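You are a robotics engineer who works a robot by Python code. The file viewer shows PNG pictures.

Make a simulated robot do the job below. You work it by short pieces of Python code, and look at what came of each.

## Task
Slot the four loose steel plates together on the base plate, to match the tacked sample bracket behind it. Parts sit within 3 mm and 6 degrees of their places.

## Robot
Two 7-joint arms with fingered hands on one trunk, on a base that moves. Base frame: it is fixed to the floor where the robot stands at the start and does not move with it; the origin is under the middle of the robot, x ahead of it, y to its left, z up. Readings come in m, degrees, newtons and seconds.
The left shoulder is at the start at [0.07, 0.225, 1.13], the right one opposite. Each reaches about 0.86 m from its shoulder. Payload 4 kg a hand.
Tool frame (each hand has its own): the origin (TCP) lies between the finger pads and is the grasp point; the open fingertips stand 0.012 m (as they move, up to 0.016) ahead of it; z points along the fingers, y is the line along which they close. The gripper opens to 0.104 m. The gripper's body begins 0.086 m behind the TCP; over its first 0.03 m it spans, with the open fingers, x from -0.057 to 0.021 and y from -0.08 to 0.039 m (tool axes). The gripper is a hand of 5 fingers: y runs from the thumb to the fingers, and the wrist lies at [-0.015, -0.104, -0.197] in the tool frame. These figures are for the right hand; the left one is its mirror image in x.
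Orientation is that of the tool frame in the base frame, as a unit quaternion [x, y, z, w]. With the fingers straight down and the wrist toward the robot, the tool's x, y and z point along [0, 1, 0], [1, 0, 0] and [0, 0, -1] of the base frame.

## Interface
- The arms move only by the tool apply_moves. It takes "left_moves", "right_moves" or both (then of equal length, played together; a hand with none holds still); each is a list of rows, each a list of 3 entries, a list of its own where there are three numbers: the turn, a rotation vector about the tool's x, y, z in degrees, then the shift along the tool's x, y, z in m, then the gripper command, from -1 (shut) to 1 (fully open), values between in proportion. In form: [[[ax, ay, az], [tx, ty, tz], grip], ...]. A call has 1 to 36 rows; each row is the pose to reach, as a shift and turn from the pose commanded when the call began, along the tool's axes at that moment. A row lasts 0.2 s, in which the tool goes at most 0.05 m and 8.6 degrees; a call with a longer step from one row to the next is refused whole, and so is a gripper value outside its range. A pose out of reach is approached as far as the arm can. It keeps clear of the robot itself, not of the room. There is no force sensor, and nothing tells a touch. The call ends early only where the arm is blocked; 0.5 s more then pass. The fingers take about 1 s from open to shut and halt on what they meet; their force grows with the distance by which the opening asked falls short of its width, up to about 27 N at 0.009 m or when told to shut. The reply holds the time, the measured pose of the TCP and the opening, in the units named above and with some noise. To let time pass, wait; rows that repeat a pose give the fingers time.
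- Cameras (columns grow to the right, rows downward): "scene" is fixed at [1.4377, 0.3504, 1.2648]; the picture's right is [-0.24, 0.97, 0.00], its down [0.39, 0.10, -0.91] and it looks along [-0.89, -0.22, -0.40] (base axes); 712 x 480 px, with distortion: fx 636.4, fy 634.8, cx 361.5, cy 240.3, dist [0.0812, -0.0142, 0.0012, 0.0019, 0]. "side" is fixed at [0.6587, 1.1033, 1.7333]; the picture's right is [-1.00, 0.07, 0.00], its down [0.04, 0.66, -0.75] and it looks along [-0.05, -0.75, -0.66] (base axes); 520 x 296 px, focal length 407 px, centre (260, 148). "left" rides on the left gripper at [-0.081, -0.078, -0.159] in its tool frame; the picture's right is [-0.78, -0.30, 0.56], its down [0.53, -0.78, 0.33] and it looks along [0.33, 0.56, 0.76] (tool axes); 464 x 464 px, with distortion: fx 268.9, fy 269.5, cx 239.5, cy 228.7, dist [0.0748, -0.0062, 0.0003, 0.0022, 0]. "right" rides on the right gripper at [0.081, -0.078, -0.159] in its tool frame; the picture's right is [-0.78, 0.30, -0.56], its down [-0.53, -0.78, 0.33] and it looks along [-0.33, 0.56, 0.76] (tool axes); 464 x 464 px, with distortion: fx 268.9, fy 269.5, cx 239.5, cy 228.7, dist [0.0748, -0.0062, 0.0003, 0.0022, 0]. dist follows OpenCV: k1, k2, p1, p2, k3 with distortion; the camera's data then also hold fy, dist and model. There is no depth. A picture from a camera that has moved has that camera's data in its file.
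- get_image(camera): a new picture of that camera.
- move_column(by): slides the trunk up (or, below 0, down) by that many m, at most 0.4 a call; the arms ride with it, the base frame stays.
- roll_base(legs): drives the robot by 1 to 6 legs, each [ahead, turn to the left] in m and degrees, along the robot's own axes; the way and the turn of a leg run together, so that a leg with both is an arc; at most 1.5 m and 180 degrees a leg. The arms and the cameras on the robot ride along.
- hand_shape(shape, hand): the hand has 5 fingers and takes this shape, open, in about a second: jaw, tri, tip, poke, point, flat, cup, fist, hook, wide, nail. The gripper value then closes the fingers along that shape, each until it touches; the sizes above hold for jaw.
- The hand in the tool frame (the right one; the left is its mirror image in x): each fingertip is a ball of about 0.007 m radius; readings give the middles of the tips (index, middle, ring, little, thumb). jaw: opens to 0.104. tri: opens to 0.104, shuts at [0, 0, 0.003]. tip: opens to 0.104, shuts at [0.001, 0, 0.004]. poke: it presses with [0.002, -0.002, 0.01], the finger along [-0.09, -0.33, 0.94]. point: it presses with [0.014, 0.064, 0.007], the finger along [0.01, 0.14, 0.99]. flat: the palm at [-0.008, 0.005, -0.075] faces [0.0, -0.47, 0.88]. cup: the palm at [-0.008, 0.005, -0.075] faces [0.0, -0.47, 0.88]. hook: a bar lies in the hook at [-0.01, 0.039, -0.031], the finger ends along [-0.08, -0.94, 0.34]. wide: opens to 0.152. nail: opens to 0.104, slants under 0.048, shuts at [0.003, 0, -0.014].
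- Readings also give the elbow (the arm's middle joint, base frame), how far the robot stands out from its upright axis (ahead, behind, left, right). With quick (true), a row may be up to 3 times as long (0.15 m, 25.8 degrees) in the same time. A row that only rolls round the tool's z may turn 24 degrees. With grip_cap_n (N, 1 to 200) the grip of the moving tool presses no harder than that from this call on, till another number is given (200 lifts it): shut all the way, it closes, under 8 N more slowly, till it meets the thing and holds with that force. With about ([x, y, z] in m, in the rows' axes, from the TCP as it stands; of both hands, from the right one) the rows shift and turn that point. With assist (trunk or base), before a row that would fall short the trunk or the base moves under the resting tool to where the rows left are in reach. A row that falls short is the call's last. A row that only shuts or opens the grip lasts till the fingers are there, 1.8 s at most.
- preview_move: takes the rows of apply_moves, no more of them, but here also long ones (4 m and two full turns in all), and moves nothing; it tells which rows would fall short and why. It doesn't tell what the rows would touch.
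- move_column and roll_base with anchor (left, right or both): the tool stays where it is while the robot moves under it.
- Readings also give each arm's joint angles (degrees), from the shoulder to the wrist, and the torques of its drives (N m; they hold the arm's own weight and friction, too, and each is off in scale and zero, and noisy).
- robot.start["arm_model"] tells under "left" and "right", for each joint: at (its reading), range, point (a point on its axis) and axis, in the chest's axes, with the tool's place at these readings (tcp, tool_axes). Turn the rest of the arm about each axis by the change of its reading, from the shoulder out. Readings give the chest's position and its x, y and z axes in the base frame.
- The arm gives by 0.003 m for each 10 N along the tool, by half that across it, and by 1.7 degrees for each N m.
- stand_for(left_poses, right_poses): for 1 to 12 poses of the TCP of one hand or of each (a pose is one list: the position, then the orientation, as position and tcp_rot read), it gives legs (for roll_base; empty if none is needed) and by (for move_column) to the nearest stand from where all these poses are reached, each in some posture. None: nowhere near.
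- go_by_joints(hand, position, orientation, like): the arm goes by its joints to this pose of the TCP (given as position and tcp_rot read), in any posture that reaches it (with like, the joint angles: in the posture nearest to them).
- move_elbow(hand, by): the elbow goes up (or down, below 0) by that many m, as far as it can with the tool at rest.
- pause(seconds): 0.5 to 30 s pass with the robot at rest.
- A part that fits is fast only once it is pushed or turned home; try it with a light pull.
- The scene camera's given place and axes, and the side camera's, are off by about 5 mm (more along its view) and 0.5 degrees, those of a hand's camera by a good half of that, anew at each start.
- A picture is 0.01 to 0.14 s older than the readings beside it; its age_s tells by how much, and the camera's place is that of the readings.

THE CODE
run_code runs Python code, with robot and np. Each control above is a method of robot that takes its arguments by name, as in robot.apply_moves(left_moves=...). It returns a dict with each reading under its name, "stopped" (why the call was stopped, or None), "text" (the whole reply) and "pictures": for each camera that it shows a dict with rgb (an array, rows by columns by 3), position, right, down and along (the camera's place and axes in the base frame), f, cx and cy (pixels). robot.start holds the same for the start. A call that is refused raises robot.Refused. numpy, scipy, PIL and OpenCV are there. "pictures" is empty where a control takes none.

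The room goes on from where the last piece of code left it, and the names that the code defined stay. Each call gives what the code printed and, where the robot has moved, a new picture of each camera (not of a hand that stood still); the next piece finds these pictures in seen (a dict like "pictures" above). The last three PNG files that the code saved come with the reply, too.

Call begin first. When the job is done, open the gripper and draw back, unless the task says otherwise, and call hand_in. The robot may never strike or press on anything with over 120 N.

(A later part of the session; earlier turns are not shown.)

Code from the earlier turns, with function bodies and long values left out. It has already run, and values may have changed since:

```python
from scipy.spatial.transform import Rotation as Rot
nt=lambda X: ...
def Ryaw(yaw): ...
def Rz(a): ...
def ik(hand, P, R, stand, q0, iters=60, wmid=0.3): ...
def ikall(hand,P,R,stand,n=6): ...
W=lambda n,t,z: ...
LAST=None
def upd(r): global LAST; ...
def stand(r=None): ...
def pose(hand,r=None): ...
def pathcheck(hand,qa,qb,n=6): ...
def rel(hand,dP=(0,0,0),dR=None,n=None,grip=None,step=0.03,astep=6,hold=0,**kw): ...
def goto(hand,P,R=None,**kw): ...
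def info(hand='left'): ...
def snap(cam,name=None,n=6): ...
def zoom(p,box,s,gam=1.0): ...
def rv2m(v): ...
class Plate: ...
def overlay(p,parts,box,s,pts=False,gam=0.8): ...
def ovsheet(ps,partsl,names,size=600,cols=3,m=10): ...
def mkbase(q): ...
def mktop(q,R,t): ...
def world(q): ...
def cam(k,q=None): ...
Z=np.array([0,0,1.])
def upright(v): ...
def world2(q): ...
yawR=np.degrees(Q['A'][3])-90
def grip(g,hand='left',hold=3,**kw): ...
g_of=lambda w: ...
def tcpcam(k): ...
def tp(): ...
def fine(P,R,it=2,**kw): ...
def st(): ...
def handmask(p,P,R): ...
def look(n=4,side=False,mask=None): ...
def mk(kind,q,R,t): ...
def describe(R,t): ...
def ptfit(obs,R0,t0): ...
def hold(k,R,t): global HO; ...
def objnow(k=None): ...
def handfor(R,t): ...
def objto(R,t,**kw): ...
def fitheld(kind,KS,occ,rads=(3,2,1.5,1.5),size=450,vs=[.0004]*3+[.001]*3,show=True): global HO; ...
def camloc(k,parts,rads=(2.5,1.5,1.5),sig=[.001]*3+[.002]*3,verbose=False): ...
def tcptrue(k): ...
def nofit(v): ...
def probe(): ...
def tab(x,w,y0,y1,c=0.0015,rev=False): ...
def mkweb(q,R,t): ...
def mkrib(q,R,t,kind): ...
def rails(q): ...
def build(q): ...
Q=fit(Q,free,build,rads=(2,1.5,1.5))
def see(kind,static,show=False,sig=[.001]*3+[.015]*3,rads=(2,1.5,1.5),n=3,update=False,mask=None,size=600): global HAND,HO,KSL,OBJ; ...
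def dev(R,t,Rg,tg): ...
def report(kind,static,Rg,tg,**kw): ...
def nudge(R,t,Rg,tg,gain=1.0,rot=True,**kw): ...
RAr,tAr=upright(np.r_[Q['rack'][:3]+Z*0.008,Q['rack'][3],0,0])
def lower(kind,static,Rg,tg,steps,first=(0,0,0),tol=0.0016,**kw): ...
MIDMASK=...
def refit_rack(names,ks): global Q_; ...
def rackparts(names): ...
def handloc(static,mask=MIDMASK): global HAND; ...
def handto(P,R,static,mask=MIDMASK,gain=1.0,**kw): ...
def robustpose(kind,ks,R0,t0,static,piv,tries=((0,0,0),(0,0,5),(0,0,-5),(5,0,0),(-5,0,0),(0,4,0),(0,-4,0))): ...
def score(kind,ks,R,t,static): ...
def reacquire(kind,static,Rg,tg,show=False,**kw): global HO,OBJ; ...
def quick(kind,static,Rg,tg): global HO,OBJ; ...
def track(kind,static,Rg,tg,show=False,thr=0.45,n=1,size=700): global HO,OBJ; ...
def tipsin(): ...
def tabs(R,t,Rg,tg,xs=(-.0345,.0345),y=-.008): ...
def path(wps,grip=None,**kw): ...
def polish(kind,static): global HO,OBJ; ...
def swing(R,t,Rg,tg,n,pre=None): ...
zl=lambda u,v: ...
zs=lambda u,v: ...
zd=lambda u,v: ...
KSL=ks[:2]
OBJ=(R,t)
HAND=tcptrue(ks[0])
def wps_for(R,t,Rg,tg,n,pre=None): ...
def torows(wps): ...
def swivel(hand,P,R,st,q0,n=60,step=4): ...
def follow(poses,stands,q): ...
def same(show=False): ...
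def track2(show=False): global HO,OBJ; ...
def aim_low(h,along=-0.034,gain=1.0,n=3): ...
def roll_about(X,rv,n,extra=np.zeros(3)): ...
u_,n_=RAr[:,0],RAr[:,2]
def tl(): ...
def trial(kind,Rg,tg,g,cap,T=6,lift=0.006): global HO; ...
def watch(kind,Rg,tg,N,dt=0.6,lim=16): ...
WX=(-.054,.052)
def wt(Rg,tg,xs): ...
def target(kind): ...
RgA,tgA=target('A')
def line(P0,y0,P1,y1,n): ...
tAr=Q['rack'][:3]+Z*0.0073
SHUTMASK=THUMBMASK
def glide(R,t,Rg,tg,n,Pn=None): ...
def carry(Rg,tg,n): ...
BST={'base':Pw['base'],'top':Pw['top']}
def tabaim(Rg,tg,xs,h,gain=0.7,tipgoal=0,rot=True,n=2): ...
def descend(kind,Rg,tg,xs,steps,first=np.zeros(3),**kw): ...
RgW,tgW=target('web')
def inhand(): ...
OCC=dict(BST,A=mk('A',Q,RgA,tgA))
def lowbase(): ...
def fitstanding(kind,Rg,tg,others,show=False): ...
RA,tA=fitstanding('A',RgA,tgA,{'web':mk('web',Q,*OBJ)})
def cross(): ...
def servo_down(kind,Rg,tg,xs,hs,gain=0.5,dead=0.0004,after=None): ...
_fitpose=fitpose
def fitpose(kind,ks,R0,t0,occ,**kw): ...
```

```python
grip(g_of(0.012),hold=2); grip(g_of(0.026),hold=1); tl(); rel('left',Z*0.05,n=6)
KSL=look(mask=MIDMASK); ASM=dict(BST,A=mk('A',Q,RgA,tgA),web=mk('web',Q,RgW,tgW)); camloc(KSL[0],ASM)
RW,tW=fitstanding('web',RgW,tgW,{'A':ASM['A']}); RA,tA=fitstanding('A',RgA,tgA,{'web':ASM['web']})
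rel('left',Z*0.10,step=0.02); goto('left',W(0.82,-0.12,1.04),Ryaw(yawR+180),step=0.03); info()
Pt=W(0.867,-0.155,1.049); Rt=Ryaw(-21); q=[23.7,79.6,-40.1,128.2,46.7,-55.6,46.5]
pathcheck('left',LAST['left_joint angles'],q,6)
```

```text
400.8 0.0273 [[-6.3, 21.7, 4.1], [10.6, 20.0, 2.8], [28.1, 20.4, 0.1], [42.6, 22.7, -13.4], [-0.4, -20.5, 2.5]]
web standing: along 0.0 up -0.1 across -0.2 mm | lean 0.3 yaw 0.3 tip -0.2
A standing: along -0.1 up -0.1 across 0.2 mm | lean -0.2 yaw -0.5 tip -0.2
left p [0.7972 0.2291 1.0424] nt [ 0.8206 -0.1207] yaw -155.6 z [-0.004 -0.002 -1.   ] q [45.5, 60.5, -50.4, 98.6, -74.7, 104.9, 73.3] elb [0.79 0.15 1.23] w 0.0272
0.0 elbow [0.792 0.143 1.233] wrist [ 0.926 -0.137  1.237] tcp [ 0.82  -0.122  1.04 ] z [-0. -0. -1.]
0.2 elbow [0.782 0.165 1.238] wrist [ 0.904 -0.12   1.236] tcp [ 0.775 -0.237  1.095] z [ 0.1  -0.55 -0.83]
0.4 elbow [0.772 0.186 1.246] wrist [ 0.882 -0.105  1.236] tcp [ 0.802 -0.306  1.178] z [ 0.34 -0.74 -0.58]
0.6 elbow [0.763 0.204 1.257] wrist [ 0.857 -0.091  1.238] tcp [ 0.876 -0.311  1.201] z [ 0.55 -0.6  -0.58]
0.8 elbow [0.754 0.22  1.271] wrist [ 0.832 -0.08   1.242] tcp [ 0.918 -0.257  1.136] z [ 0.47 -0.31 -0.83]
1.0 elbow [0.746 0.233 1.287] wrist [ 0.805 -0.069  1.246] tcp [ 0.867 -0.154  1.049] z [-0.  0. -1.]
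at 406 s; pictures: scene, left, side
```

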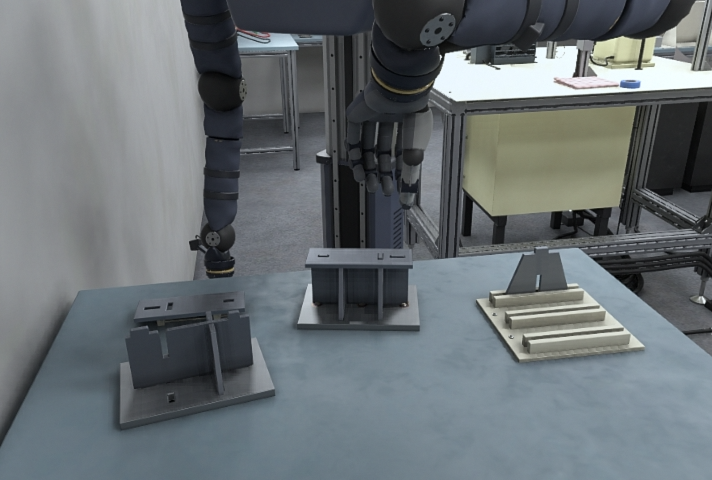

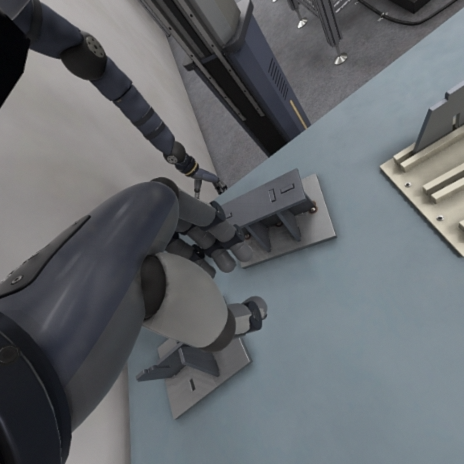

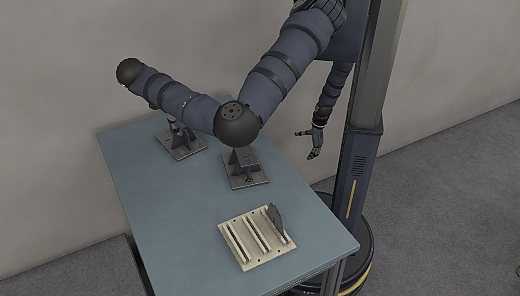

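```python
import inspect
info()
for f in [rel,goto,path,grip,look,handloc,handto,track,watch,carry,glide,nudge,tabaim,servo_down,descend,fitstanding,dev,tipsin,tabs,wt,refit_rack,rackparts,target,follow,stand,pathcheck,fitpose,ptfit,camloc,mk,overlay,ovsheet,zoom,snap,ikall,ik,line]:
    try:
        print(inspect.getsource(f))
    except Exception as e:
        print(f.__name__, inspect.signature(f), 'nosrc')
```

```text
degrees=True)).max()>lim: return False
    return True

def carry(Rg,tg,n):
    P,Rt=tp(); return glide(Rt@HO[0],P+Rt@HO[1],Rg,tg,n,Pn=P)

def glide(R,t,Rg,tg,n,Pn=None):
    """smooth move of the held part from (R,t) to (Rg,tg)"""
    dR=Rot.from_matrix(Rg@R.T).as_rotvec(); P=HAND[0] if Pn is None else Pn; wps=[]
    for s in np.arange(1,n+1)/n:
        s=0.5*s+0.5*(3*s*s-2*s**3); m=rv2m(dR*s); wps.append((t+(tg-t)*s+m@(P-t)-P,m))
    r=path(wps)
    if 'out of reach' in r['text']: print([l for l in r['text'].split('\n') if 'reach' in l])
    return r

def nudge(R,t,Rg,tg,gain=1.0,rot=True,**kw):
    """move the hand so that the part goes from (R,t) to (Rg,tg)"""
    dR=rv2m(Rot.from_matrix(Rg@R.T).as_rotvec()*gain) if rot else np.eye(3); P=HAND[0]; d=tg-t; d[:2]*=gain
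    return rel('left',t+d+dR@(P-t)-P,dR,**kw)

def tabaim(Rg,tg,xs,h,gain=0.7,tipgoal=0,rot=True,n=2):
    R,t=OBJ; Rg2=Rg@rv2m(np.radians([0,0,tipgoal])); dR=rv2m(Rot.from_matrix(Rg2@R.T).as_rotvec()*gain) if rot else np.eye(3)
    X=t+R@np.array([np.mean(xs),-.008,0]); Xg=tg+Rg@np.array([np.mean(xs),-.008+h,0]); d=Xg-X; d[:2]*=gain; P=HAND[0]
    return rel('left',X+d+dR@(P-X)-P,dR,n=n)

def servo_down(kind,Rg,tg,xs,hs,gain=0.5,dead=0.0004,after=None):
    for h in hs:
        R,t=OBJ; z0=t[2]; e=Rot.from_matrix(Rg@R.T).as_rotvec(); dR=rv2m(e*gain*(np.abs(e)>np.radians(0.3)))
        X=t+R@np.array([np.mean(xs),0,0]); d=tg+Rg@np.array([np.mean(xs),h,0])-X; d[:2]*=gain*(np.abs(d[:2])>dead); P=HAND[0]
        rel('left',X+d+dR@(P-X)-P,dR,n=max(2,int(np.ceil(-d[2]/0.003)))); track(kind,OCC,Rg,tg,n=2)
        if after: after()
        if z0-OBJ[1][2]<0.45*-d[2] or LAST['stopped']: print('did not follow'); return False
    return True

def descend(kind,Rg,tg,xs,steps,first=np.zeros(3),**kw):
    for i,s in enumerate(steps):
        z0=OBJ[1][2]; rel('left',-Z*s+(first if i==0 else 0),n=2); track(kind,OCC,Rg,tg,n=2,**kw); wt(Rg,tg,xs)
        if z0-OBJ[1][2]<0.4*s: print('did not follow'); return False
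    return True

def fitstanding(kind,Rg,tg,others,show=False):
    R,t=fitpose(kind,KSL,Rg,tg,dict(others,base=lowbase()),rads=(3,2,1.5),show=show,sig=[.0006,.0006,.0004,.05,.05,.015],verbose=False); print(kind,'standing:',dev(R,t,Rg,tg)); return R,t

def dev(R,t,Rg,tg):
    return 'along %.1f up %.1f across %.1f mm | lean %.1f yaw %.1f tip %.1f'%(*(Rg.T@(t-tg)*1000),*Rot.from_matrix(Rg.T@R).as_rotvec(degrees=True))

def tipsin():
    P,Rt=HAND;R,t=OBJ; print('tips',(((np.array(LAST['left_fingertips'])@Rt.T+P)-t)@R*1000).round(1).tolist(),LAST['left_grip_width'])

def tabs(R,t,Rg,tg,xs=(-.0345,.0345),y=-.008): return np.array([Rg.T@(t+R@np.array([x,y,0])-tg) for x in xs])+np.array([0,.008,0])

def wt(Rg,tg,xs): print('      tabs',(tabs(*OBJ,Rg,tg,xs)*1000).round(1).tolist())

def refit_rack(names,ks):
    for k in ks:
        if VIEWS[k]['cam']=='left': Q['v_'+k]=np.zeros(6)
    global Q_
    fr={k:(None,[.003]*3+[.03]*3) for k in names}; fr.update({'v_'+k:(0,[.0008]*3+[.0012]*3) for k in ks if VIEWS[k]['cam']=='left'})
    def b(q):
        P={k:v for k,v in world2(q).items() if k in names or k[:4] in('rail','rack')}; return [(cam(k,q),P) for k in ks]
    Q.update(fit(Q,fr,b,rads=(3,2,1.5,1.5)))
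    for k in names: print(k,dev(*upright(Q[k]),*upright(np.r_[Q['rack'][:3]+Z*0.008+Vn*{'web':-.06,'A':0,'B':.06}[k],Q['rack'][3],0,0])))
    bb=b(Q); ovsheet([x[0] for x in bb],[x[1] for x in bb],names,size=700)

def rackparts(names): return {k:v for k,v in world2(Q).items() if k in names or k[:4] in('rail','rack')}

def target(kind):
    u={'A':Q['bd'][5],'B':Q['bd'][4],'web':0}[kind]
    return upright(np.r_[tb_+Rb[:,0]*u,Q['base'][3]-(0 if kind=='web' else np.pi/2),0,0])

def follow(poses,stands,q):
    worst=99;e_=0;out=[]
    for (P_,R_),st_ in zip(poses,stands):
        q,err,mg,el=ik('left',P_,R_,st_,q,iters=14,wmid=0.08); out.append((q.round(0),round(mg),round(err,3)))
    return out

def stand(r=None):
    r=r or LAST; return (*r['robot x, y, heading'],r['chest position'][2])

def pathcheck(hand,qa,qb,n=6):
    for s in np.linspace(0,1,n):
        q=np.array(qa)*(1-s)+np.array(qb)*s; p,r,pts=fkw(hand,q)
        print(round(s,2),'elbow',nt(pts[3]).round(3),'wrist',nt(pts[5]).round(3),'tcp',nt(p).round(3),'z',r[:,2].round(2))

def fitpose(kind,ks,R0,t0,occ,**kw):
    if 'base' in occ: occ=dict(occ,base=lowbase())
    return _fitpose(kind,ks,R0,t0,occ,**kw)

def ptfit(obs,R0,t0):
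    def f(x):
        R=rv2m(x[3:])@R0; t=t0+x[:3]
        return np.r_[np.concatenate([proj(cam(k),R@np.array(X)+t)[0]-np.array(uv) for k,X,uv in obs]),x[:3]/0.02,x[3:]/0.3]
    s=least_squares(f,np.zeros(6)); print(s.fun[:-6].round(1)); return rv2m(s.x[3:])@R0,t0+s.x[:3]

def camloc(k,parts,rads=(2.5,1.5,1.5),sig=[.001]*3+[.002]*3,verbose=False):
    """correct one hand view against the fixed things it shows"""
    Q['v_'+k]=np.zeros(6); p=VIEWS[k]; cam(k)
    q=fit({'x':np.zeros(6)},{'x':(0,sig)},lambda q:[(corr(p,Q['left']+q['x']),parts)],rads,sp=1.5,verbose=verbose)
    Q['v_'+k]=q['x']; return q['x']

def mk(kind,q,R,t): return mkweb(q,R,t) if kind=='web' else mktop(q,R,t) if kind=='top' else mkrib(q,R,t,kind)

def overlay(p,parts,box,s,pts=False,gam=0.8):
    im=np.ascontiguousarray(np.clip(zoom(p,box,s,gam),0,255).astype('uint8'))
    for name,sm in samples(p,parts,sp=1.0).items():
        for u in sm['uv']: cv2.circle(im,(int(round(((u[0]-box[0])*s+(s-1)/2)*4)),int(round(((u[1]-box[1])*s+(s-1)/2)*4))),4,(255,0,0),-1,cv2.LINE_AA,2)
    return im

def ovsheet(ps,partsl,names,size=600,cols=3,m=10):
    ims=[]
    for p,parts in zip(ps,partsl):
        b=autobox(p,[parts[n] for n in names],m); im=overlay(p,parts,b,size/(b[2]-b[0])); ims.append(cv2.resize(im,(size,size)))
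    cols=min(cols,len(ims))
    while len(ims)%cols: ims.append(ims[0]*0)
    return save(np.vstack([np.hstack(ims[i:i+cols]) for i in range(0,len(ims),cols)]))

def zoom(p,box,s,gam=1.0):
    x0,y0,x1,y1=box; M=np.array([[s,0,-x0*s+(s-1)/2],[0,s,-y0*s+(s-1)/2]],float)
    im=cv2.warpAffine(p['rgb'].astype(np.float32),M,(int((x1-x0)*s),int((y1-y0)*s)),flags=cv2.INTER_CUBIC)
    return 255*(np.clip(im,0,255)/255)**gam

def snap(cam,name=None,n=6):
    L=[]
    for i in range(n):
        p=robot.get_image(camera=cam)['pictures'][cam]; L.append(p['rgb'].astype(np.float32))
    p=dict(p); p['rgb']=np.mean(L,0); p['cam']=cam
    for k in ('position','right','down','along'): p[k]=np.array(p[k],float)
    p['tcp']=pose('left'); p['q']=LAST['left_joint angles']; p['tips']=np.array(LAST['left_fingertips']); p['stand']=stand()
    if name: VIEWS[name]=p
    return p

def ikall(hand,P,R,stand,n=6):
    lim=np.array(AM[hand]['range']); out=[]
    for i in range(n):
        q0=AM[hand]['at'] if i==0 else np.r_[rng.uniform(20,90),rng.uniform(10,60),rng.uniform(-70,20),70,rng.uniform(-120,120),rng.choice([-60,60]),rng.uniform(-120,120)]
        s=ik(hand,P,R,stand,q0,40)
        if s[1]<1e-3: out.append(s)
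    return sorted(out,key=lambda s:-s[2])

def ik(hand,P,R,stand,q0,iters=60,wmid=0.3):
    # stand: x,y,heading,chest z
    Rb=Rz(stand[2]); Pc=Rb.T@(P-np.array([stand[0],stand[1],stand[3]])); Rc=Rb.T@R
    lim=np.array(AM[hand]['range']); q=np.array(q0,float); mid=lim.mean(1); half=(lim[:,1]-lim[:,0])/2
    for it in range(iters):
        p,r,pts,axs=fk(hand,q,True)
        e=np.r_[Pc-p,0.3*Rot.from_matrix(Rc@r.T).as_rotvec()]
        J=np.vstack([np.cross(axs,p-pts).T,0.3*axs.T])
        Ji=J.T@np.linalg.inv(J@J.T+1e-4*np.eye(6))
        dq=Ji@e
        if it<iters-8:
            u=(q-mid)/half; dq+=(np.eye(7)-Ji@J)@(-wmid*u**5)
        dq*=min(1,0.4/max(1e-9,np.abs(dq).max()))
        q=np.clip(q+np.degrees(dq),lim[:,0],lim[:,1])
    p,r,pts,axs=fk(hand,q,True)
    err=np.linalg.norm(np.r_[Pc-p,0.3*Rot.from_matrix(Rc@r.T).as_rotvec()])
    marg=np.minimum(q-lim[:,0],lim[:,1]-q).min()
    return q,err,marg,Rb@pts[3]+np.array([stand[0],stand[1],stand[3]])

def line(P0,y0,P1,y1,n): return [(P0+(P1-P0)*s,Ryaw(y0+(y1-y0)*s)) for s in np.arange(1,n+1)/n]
at 406 s; pictures: none, as the robot has not moved
```

```python
info()
```

```text
left p [0.7972 0.2291 1.0424] nt [ 0.8206 -0.1207] yaw -155.6 z [-0.004 -0.002 -1.   ] q [45.5, 60.5, -50.4, 98.6, -74.7, 104.9, 73.3] elb [0.79 0.15 1.23] w 0.0272
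at 406 s; pictures: none, as the robot has not moved
```

```python
for k,v in Q.items():
    if not k.startswith('v_'): print(k,np.array(v).round(4).tolist())
print(LAST['text'])
```

```text
base [0.8634, -0.0071, 0.8094, 2.1584]
bd [0.1704, 0.12, 0.0061, 0.0163, -0.03, 0.0251, 0.0341, -0.0541, 0.0144, 0.0522, 0.0203, 0.0093]
top [0.7195, -0.0887, 0.8195, 5.1385]
td [0.1492, 0.054, 0.0065, -0.0525, 0.0156, 0.054, 0.0206, 0.0298, 0.0202, 0.0059]
stop [0.6446, 0.1426, 0.8861, 1.7776]
sbase [0.6442, 0.1429, 0.8092, 1.78]
rack [0.6225, 0.4164, 0.806, 1.997]
rd [0.1698, 0.1599, 0.0049]
left [-0.0004, -0.0003, 0.0015, -0.0055, 0.0053, -0.0075]
scene [0.0022, -0.0042, -0.0042, 0.0027, -0.0068, 0.0069]
side [-0.0003, 0.0009, -0.0021, -0.0028, 0.0021, -0.0012]
cd [0.0058, 0.0708, 0.0079, 0.0079, 0.0071]
wd [0.1391, -0.0543, 0.0189, 0.0526, 0.014, -0.0299, 0.0252, 0.036, 0.0371, -0.054, 0.0135, 0.052, 0.0195]
ribd [0.0498, 0.0256, 0.0008, 0.0345, 0.0152, 0.0186, 0.034, 0.0362]
raild [0.1354, 0.0079, 0.008, 0.0158, 0.06]
web [0.6768, 0.4416, 0.8134, 1.9982, 0.0639, 0.001]
A [0.6221, 0.4178, 0.8132, 1.9912, 0.1133, 0.0062]
B [0.5682, 0.3915, 0.8133, 1.9977, 0.0002, -0.0017]
time: 406.2
left_position: [0.7972, 0.2291, 1.0424]
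left_tcp_rot: [0.841, -0.542, -0.001, 0.002]
left_grip_width: 0.0272
left_shape: jaw
left_fingertips: [[-0.0064, 0.0202, 0.0039], [0.0106, 0.02, 0.0028], [0.0281, 0.0204, 0.0001], [0.0426, 0.0227, -0.0134], [-0.0004, -0.0205, 0.0025]]
left_joint angles: [45.5, 60.5, -50.4, 98.6, -74.7, 104.9, 73.3]
left_joint torques: [11.1, 6.5, 6.38, 2.13, 0.72, 0.14, 0.29]
left_elbow: [0.6619, 0.4619, 1.2327]
right_position: [0.3657, -0.2827, 0.521]
right_tcp_rot: [-0.408, 0.825, -0.302, 0.249]
right_grip_width: 0.1039
right_shape: jaw
right_fingertips: [[0.0052, 0.0583, 0.0033], [-0.0113, 0.0588, 0.0039], [-0.0279, 0.0592, -0.0003], [-0.0431, 0.0568, -0.0193], [-0.0001, -0.0589, 0.0019]]
right_joint angles: [-22.7, 9.5, -12.2, 37.2, -95.9, 6.7, -47.2]
right_joint torques: [-3.35, 1.45, -0.65, 1.15, 0.16, -0.1, 0.1]
right_elbow: [0.2481, -0.2432, 1.0408]
left joints allow a turn about the tool's z of: [250.0, -100.0]
trunk travel left (down, up): [-0.843, 0.097]
robot x, y, heading: [0.3476, 0.0138, -13.3]
stands out: [0.544, 0.27, 0.582, 0.335]
chest position: [0.3472, 0.0143, 1.347]
chest axes: [[0.9735, -0.2285, -0.0002], [0.2285, 0.9735, 0.0], [0.0002, 0.0, 1.0]]
at 406 s; pictures: none, as the robot has not moved
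```

```python
print(Pt,nt(Pt),q)
pathcheck('left',LAST['left_joint angles'],q,6)
r=upd(robot.go_by_joints(hand='left',position=list(map(float,Pt)),orientation=list(map(float,Rot.from_matrix(Rt).as_quat())),like=list(map(float,q))))
print(r['stopped']); info()
```

```text
[0.8536 0.217  1.049 ] [ 0.867 -0.155  1.049] [23.7, 79.6, -40.1, 128.2, 46.7, -55.6, 46.5]
0.0 elbow [0.792 0.143 1.233] wrist [ 0.926 -0.137  1.237] tcp [ 0.82  -0.122  1.04 ] z [-0. -0. -1.]
0.2 elbow [0.782 0.165 1.238] wrist [ 0.904 -0.12   1.236] tcp [ 0.775 -0.237  1.095] z [ 0.1  -0.55 -0.83]
0.4 elbow [0.772 0.186 1.246] wrist [ 0.882 -0.105  1.236] tcp [ 0.802 -0.306  1.178] z [ 0.34 -0.74 -0.58]
0.6 elbow [0.763 0.204 1.257] wrist [ 0.857 -0.091  1.238] tcp [ 0.876 -0.311  1.201] z [ 0.55 -0.6  -0.58]
0.8 elbow [0.754 0.22  1.271] wrist [ 0.832 -0.08   1.242] tcp [ 0.918 -0.257  1.136] z [ 0.47 -0.31 -0.83]
1.0 elbow [0.746 0.233 1.287] wrist [ 0.805 -0.069  1.246] tcp [ 0.867 -0.154  1.049] z [-0.  0. -1.]
None
left p [0.8536 0.2162 1.0497] nt [ 0.8667 -0.1557] yaw -21.1 z [-0.003  0.001 -1.   ] q [25.2, 79.3, -41.8, 128.3, 46.2, -55.8, 46.8] elb [0.75 0.23 1.29] w 0.0271
at 410 s; pictures: scene, left, side
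```

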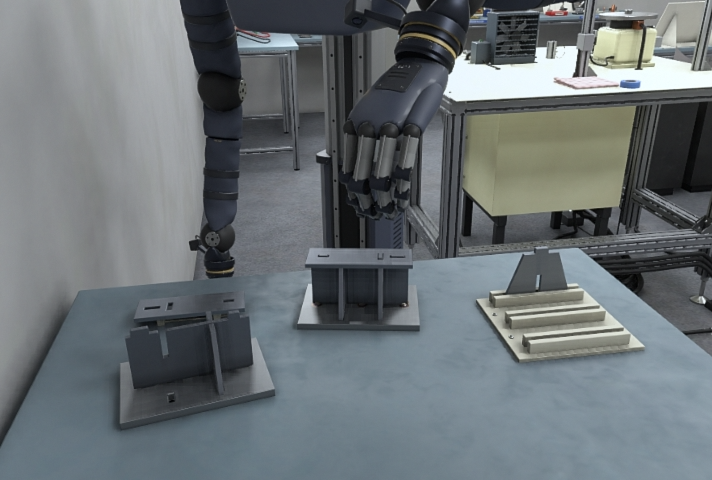

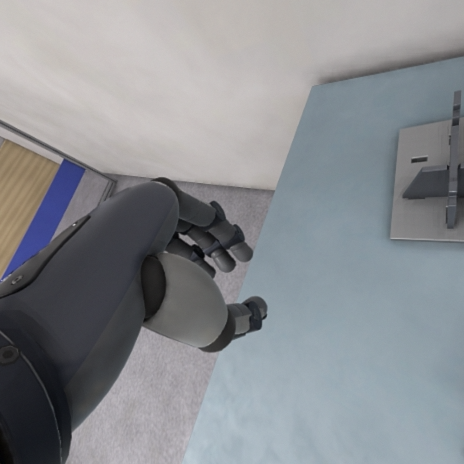

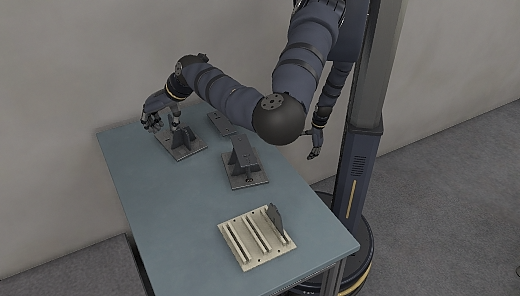

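```python
r=upd(robot.roll_base(legs=[[0,30.5]])); print(r['stopped']); info(); print(stand())
RBr,tBr=upright(Q['B']); print(RBr.round(3),tBr,nt(tBr)); print(RAr.round(3),tAr-n_*0.06, yawR)
Rg,tg=target('B'); print(Rg.round(3),tg,nt(tg)); print(Ryaw(yawR).round(3))
```

```text
None
left p [0.6765 0.4483 1.0483] nt [0.8013 0.1288] yaw 10.4 z [-0.003 -0.    -1.   ] q [25.2, 79.2, -41.7, 128.4, 45.8, -56.2, 47.4] elb [0.5  0.4  1.29] w 0.0271
(0.3486, 0.0171, 17.6, 1.3486)
[[-0.414 -0.001  0.91 ]
 [ 0.91   0.002  0.414]
 [-0.002  1.    -0.   ]] [0.5682 0.3915 0.8133] [0.6792 0.1218 0.8133]
[[-0.413  0.     0.911]
 [ 0.911  0.     0.413]
 [ 0.     1.     0.   ]] [0.5678 0.3916 0.8133] 24.359606689099508
[[ 0.832  0.     0.554]
 [ 0.554  0.    -0.832]
 [ 0.     1.     0.   ]] [ 0.88   -0.032   0.8094] [ 0.7882 -0.3927  0.8094]
[[-0.412  0.911  0.   ]
 [ 0.911  0.412  0.   ]
 [ 0.     0.    -1.   ]]
at 412 s; pictures: scene, right, left, side
```

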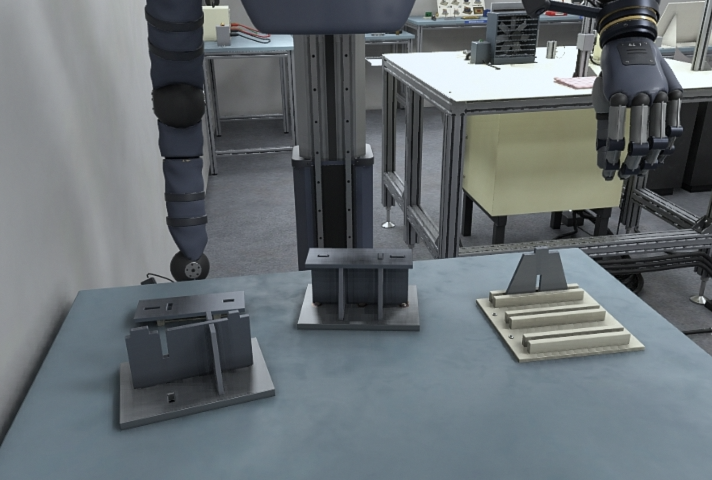

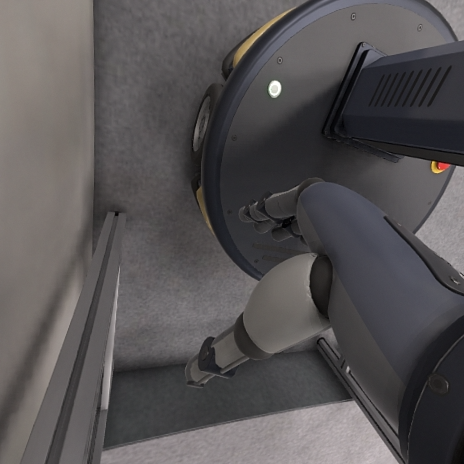

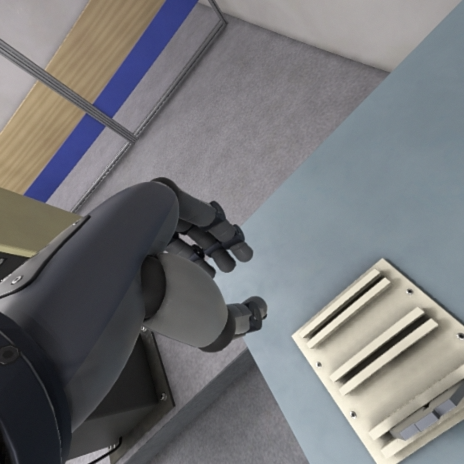

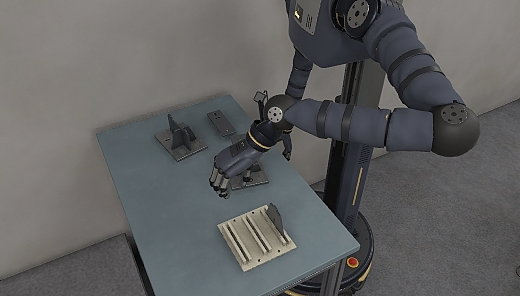

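```python
Rh=Ryaw(yawR); Pg=tBr+RBr@np.array([-0.004,0.064,0])
P0,R0=pose('left')
goto('left',Pg+Z*0.10,Rh,step=0.03,grip=g_of(0.04),grip_cap_n=12); info()
ks1=look(mask=MIDMASK)
goto('left',Pg+Z*0.045,Rh,step=0.02); info()
ks2=look(mask=MIDMASK)
refit_rack(['B'],[ks1[0],ks2[0],ks2[1]])
```

```text
left p [0.5689 0.3891 0.9791] nt [0.6788 0.1193] yaw 24.2 z [-0.003 -0.001 -1.   ] q [3.8, 82.0, -51.0, 143.8, 6.1, -64.5, 87.2] elb [0.47 0.4  1.29] w 0.04
left p [0.5704 0.3875 0.9205] nt [0.6795 0.1173] yaw 24.2 z [-0.004 -0.002 -1.   ] q [0.3, 74.6, -53.9, 134.9, -2.1, -61.1, 87.3] elb [0.47 0.39 1.24] w 0.04
n 2462 wrms 0.24 inl 0.92
B along -0.0 up -0.9 across 0.1 mm | lean -0.1 yaw -0.1 tip 0.1
at 415 s; pictures: scene, left, side
```

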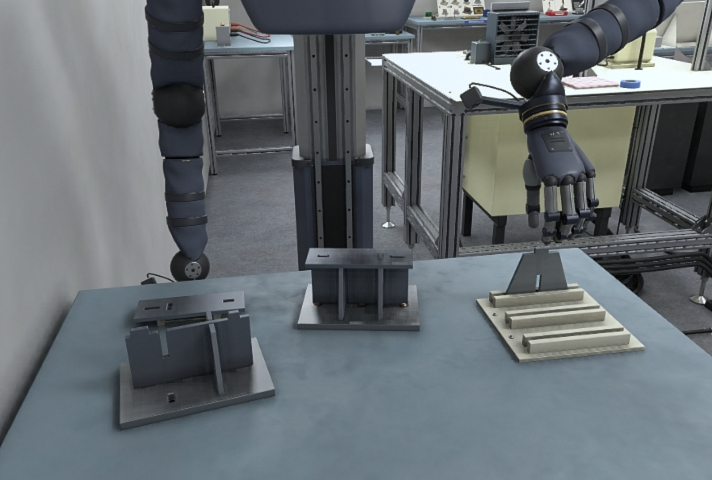

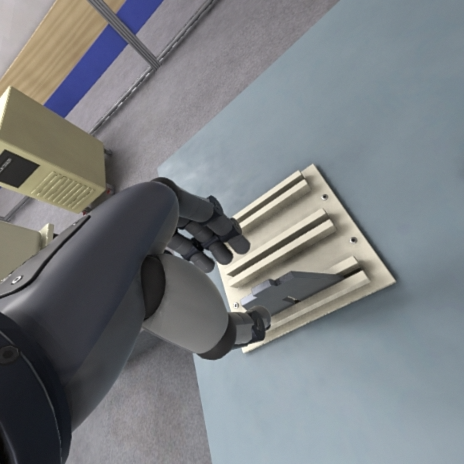

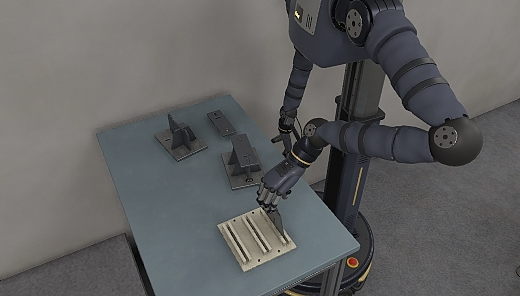

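View /workdir/runs/start0/p76.png

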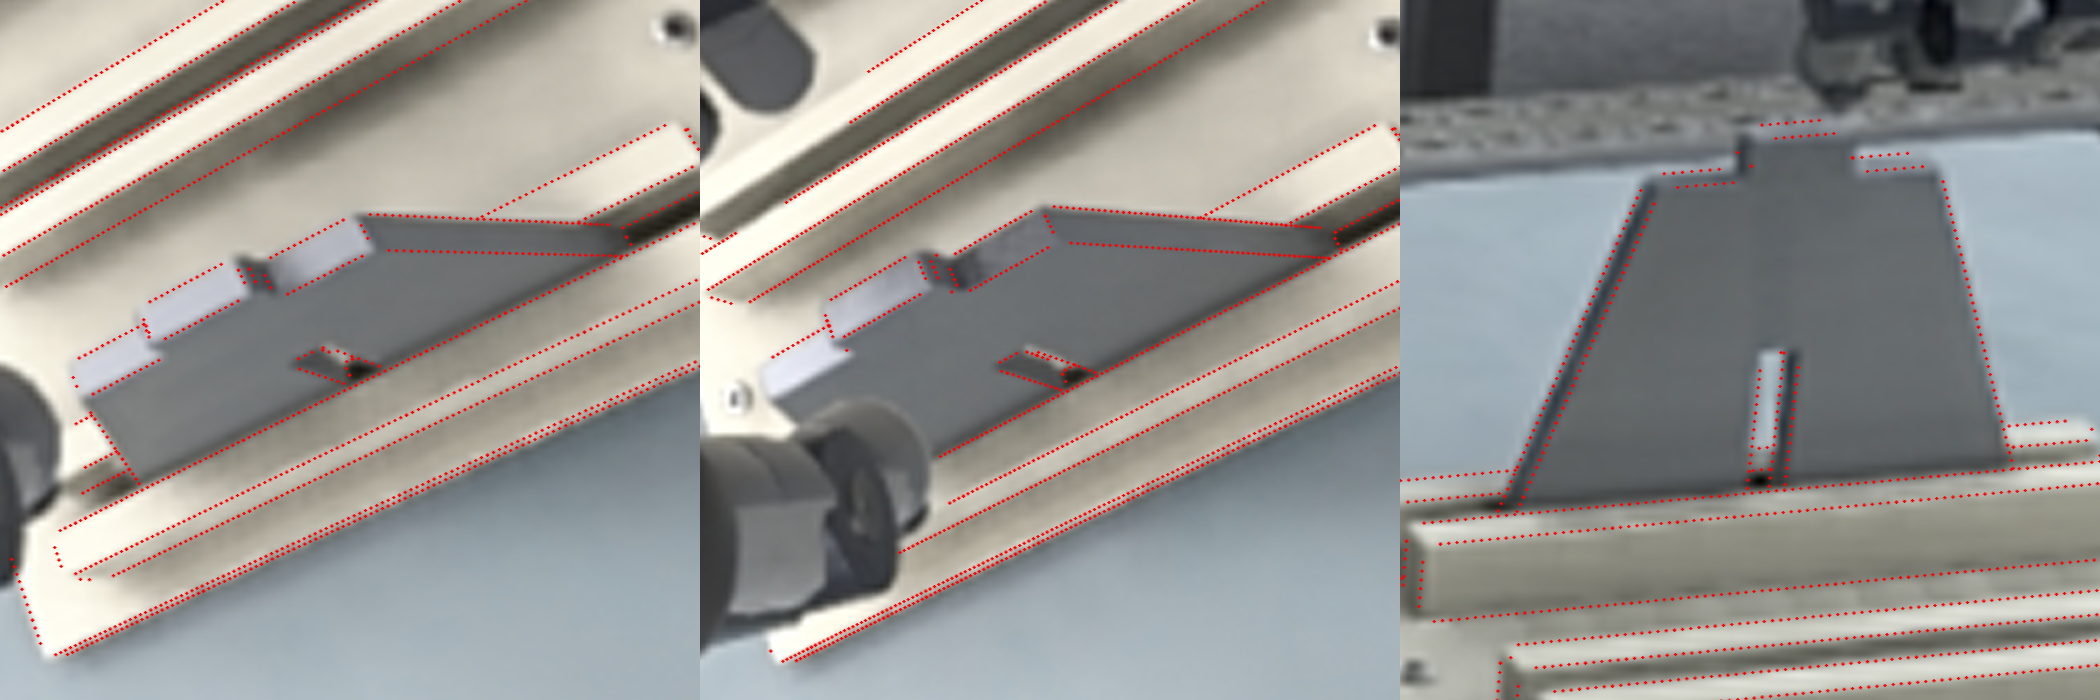

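```python
RBr,tBr=upright(Q['B']); Pg=tBr+RBr@np.array([-0.004,0.064,0])
ST=rackparts(['B']); handloc(ST)
handto(Pg+Z*0.025,Rh,ST,gain=0.8,step=0.01)
handto(Pg+Z*0.008,Rh,ST,gain=0.7,step=0.008)
handto(Pg,Rh,ST,gain=0.7,step=0.006)
OBJ=(RBr,tBr); tipsin()
```

```text
hand err (tool axes) mm [ 0.8 -0.  -0.2] deg [-0.4 -0.1  0. ]
hand err (tool axes) mm [-0.8  0.1  0.6] deg [ 0.   0.3 -0.4]
hand err (tool axes) mm [-0.6  0.4 -1. ] deg [-0.1  0.2 -0.2]
tips [[-10.4, 61.3, 27.0], [6.6, 61.6, 27.3], [22.4, 63.8, 28.3], [37.0, 77.7, 29.1], [-4.9, 62.3, -27.5]] 0.04
at 418 s; pictures: scene, left, side
```

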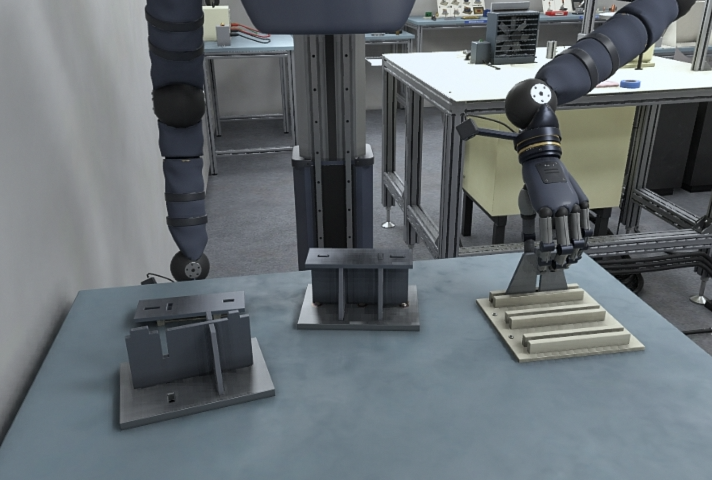

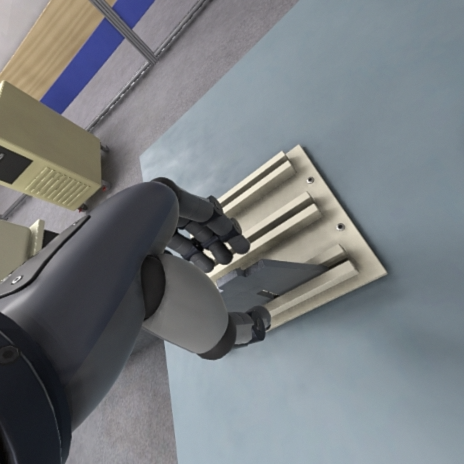

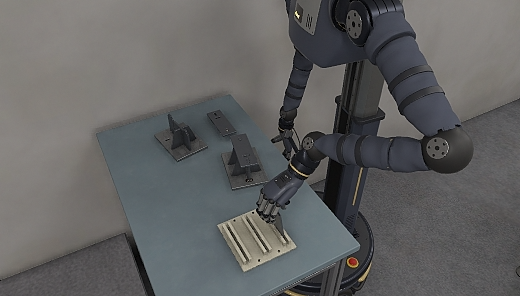

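```python
rel('left',-Z*0.0015,n=2)
rel('left',grip=g_of(0.014),n=2,hold=1,grip_cap_n=12)
handloc(ST,SHUTMASK); tipsin()
grip(-1,hold=3,grip_cap_n=12)
OCC=rackparts([])
P,Rt=handloc(OCC,SHUTMASK); HO=(Rt.T@RBr,Rt.T@(tBr-P))
track('B',OCC,RBr,tBr,n=2,show=True); tipsin()
```

```text
tips [[-9.7, 60.1, 14.2], [6.7, 60.6, 13.0], [22.3, 63.6, 13.6], [36.9, 77.1, 16.3], [-4.6, 61.1, -16.2]] 0.0143
422.7 sc 0.71 along 0.3 up 0.3 across -0.4 mm | lean -0.9 yaw 1.4 tip 0.2 | in hand t [ 4.4 -0.7 63.4] rot [-0.9  0.1 -1.2]
tips [[-11.9, 59.4, 9.0], [6.6, 59.3, 8.7], [22.7, 62.7, 9.6], [37.8, 75.0, 5.3], [-4.1, 60.5, -7.0]] 0.0008
at 423 s; pictures: scene, left, side, p77.png
```

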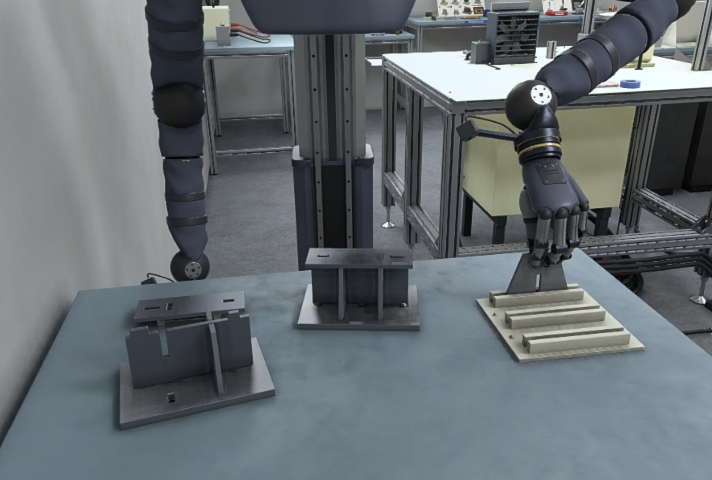

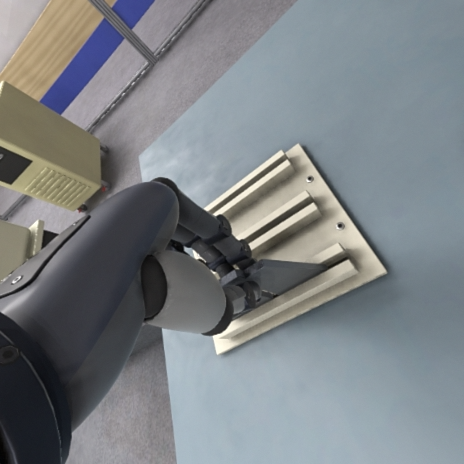

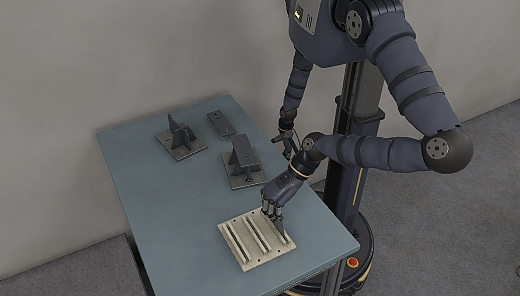

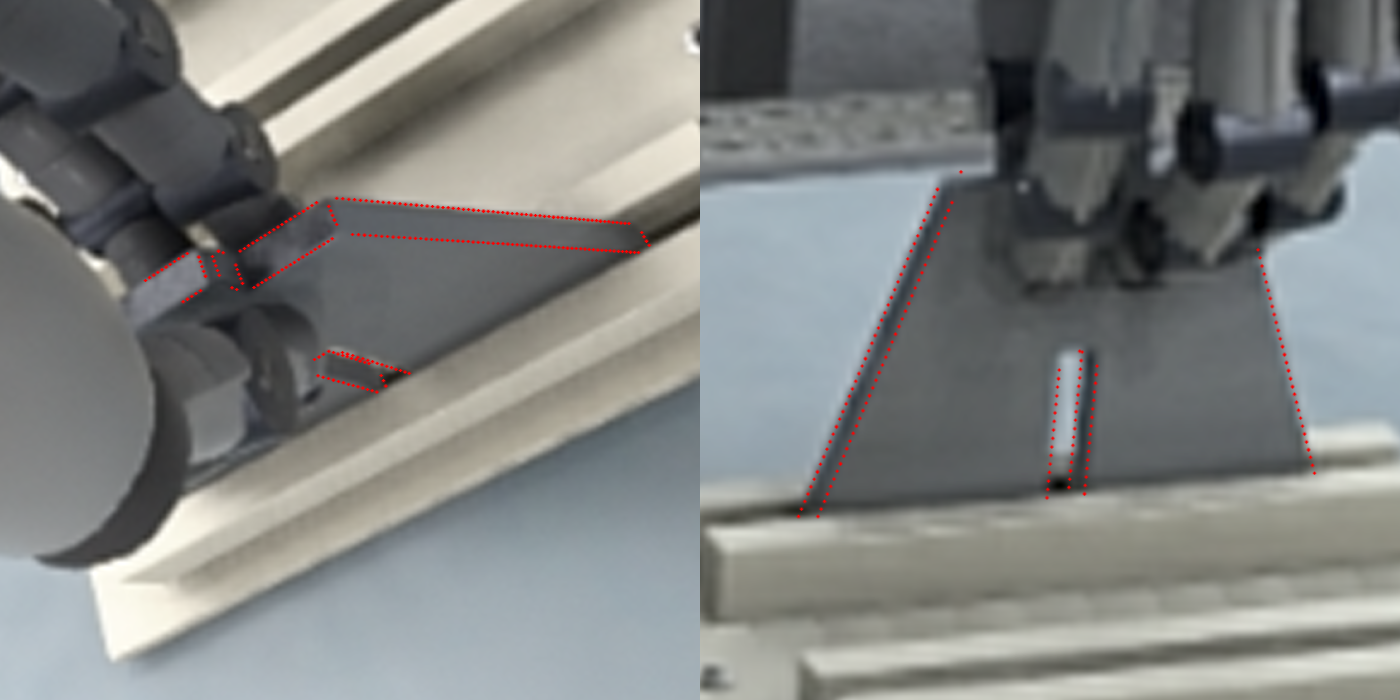

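```python
rel('left',Z*0.005,n=3); track('B',OCC,RBr,tBr,n=2); tipsin()
watch('B',RBr,tBr,3,dt=0.7)
```

```text
423.6 sc 0.73 along 0.6 up 3.1 across -0.4 mm | lean -1.0 yaw 1.4 tip 0.3 | in hand t [ 4.5 -0.5 63.8] rot [-1.   0.2 -1.2]
tips [[-11.9, 59.8, 9.0], [6.6, 59.6, 8.7], [22.7, 63.0, 9.6], [37.8, 75.2, 5.4], [-4.1, 60.9, -7.0]] 0.0007
424.3 sc 0.72 along 0.7 up 3.4 across -0.4 mm | lean -0.7 yaw 1.5 tip 0.3 | in hand t [ 4.5 -0.8 63.7] rot [-0.8  0.2 -1.3]
       0.0007 [[-7.4, 7.7], [11.1, 7.0], [27.2, 7.5], [42.1, 2.7], [0.0, -8.5]]
425.0 sc 0.72 along 0.7 up 3.4 across -0.4 mm | lean -0.8 yaw 1.4 tip 0.3 | in hand t [ 4.5 -0.7 63.7] rot [-0.8  0.2 -1.2]
       0.0007 [[-7.4, 7.7], [11.1, 7.0], [27.2, 7.5], [42.1, 2.7], [0.0, -8.5]]
425.7 sc 0.72 along 0.7 up 3.3 across -0.4 mm | lean -0.8 yaw 1.4 tip 0.3 | in hand t [ 4.5 -0.7 63.8] rot [-0.8  0.3 -1.2]
       0.0007 [[-7.4, 7.7], [11.1, 7.0], [27.2, 7.5], [42.1, 2.7], [0.0, -8.5]]
at 426 s; pictures: scene, left, side
```

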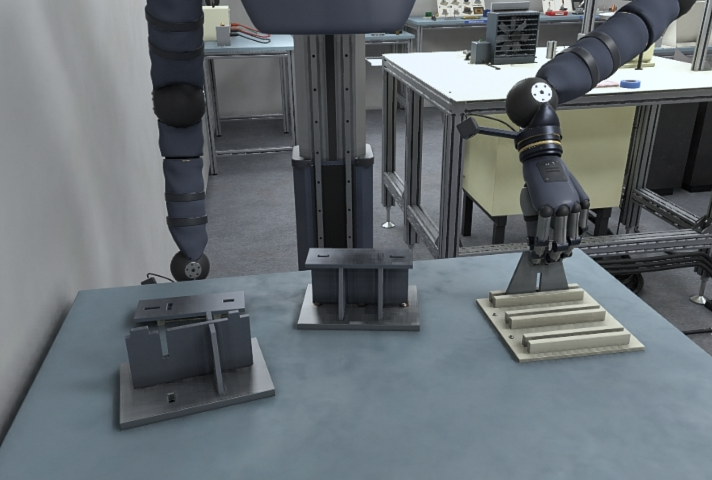

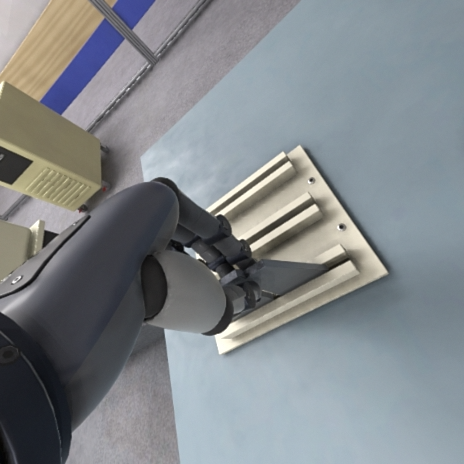

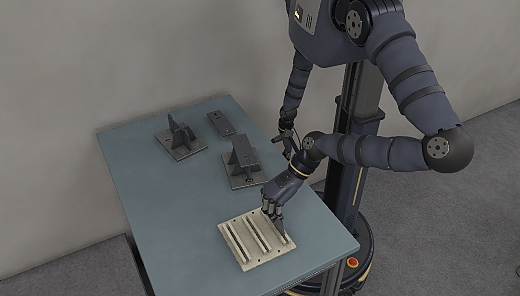

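```python
rel('left',Z*0.003,Rz(-3),n=4); track('B',OCC,RBr,tBr,n=2); tipsin()
rel('left',Z*0.006,n=3); track('B',OCC,RBr,tBr,n=2); tipsin()
rel('left',Z*0.008,n=3); track('B',OCC,RBr,tBr,n=2); tipsin()
watch('B',RBr,tBr,3,dt=0.7)
```

```text
426.8 sc 0.67 along 1.2 up 6.6 across -0.5 mm | lean 0.1 yaw 1.0 tip 0.6 | in hand t [ 5.  -1.5 64.2] rot [ 0.1  0.6 -3.9]
tips [[-9.7, 60.4, 7.4], [6.1, 60.2, 8.7], [22.5, 64.4, 8.4], [37.5, 75.6, 6.5], [-3.9, 61.3, -7.5]] 0.0007
427.8 sc 0.68 along 1.4 up 13.0 across -0.3 mm | lean 0.8 yaw 1.0 tip 0.6 | in hand t [ 5.1 -1.9 64.8] rot [ 0.8  0.6 -3.8]
tips [[-9.7, 61.1, 7.2], [6.1, 60.9, 8.4], [22.5, 65.1, 8.0], [37.5, 76.2, 6.0], [-3.9, 61.8, -7.8]] 0.0006
428.8 sc 0.64 along 1.4 up 23.1 across -1.1 mm | lean 1.1 yaw 3.6 tip 0.7 | in hand t [ 5.1 -2.9 63.9] rot [ 1.1  0.7 -6.3]
tips [[-10.0, 60.1, 7.4], [6.2, 60.5, 8.6], [22.0, 63.7, 9.2], [37.2, 75.2, 8.2], [-3.6, 60.8, -7.3]] 0.0006
429.5 sc 0.62 along 0.9 up 22.8 across -1.6 mm | lean 1.4 yaw 2.9 tip 0.1 | in hand t [ 4.4 -3.  64. ] rot [ 1.4  0.1 -5.6]
       0.0006 [[-4.7, 6.8], [10.9, 6.4], [27.2, 5.1], [42.1, 2.7], [0.0, -8.5]]
430.2 sc 0.62 along 0.7 up 22.8 across -1.6 mm | lean 1.4 yaw 2.8 tip 0.0 | in hand t [ 4.4 -3.  64. ] rot [ 1.4  0.  -5.6]
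       0.0006 [[-4.7, 6.8], [10.9, 6.4], [27.2, 5.1], [42.1, 2.7], [0.0, -8.5]]
430.9 sc 0.62 along 0.7 up 22.8 across -1.6 mm | lean 1.4 yaw 2.8 tip 0.0 | in hand t [ 4.4 -3.  64. ] rot [ 1.4 -0.  -5.6]
       0.0006 [[-4.7, 6.8], [10.9, 6.4], [27.2, 5.1], [42.1, 2.7], [0.0, -8.5]]
at 431 s; pictures: scene, left, side
```

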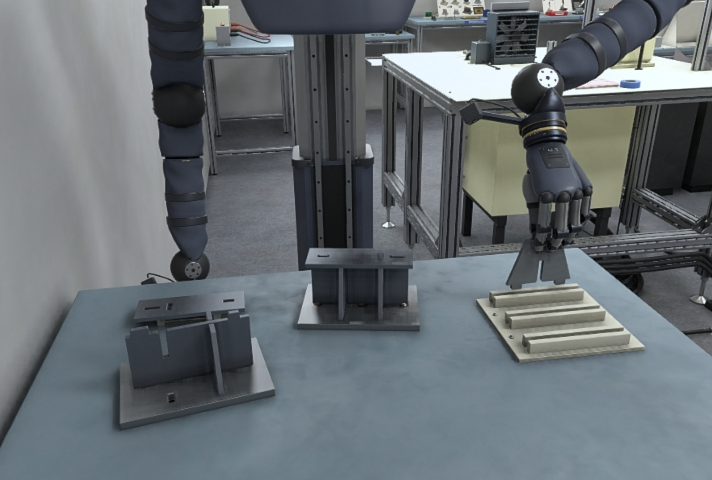

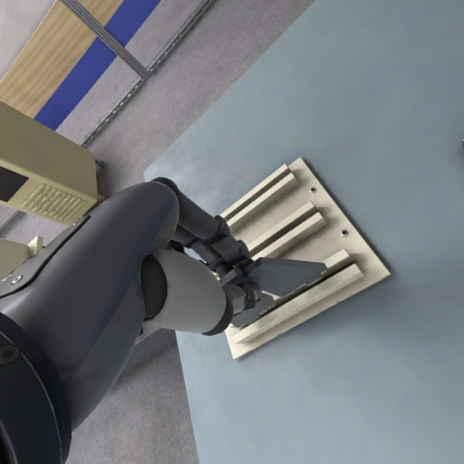

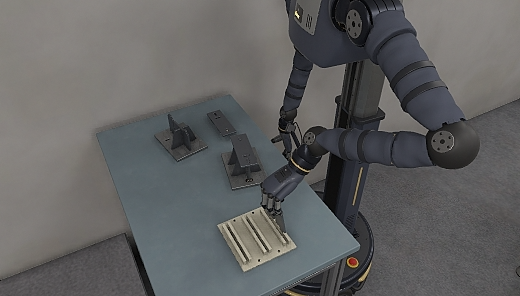

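```python
Rg,tg=target('B')
def handfor(R,t): Rt=R@HO[0].T; return t-Rt@HO[1],Rt
w1=(RBr,tBr+Z*0.105); w2=(Rz(-40)@RBr,np.array([0.80,0.28,0.92])); w3=(Rg,tg+Z*0.11); w4=(Rg,tg+Z*0.02)
qq=np.array(LAST['left_joint angles']); prev=OBJ; poses=[]
for w in (w1,w2,w3,w4):
    dRv=Rot.from_matrix(w[0]@prev[0].T).as_rotvec()
    for s in (0.25,0.5,0.75,1): poses.append(handfor(rv2m(dRv*s)@prev[0],prev[1]+(w[1]-prev[1])*s))
    prev=w
for o in follow(poses,[stand()]*len(poses),qq): print(o)
carry(*w1,10); track('B',OCC,*w1,n=2); info()
```

```text
(array([ -1.,  75., -54., 135.,  -3., -58.,  86.]), 9, np.float64(0.0))
(array([  0.,  78., -53., 138.,  -2., -59.,  86.]), 6, np.float64(0.0))
(array([  1.,  81., -52., 141.,   1., -59.,  86.]), 3, np.float64(0.0))
(array([  2.,  84., -51., 144.,   3., -60.,  86.]), 0, np.float64(0.001))
(array([ 10.,  71., -48., 139.,  15., -61.,  64.]), 5, np.float64(0.0))
(array([ 20.,  60., -50., 131.,  25., -62.,  47.]), 13, np.float64(0.0))
(array([ 30.,  51., -53., 122.,  34., -61.,  33.]), 22, np.float64(0.0))
(array([ 39.,  42., -57., 110.,  43., -59.,  19.]), 34, np.float64(0.0))
(array([ 44.,  32., -62., 105.,  44., -61.,  13.]), 39, np.float64(0.0))
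(array([ 48.,  20., -66.,  97.,  47., -61.,   6.]), 43, np.float64(0.0))
(array([ 52.,   9., -70.,  85.,  53., -59.,  -3.]), 32, np.float64(0.0))
(array([ 56.,  -5., -73.,  68.,  61., -56., -16.]), 18, np.float64(0.0))
(array([ 54.,  -5., -74.,  66.,  61., -54., -18.]), 18, np.float64(0.0))
(array([ 53.,  -6., -75.,  63.,  61., -51., -20.]), 17, np.float64(0.0))
(array([ 52.,  -7., -75.,  59.,  62., -49., -23.]), 16, np.float64(0.0))
(array([ 50.,  -8., -76.,  55.,  63., -46., -26.]), 15, np.float64(0.0))
433.5 sc 0.68 along -1.0 up 0.6 across 1.2 mm | lean -1.1 yaw -0.5 tip -0.0 | in hand t [ 4.9 -2.3 63. ] rot [ 0.4  0.3 -5.4]
left p [0.5718 0.3853 0.9806] nt [0.6799 0.1147] yaw 18.4 z [ 0.029  0.006 -1.   ] q [1.8, 83.9, -50.1, 143.6, 3.4, -58.9, 84.9] elb [0.47 0.41 1.3 ] w 0.0006
at 433 s; pictures: scene, left, side
```

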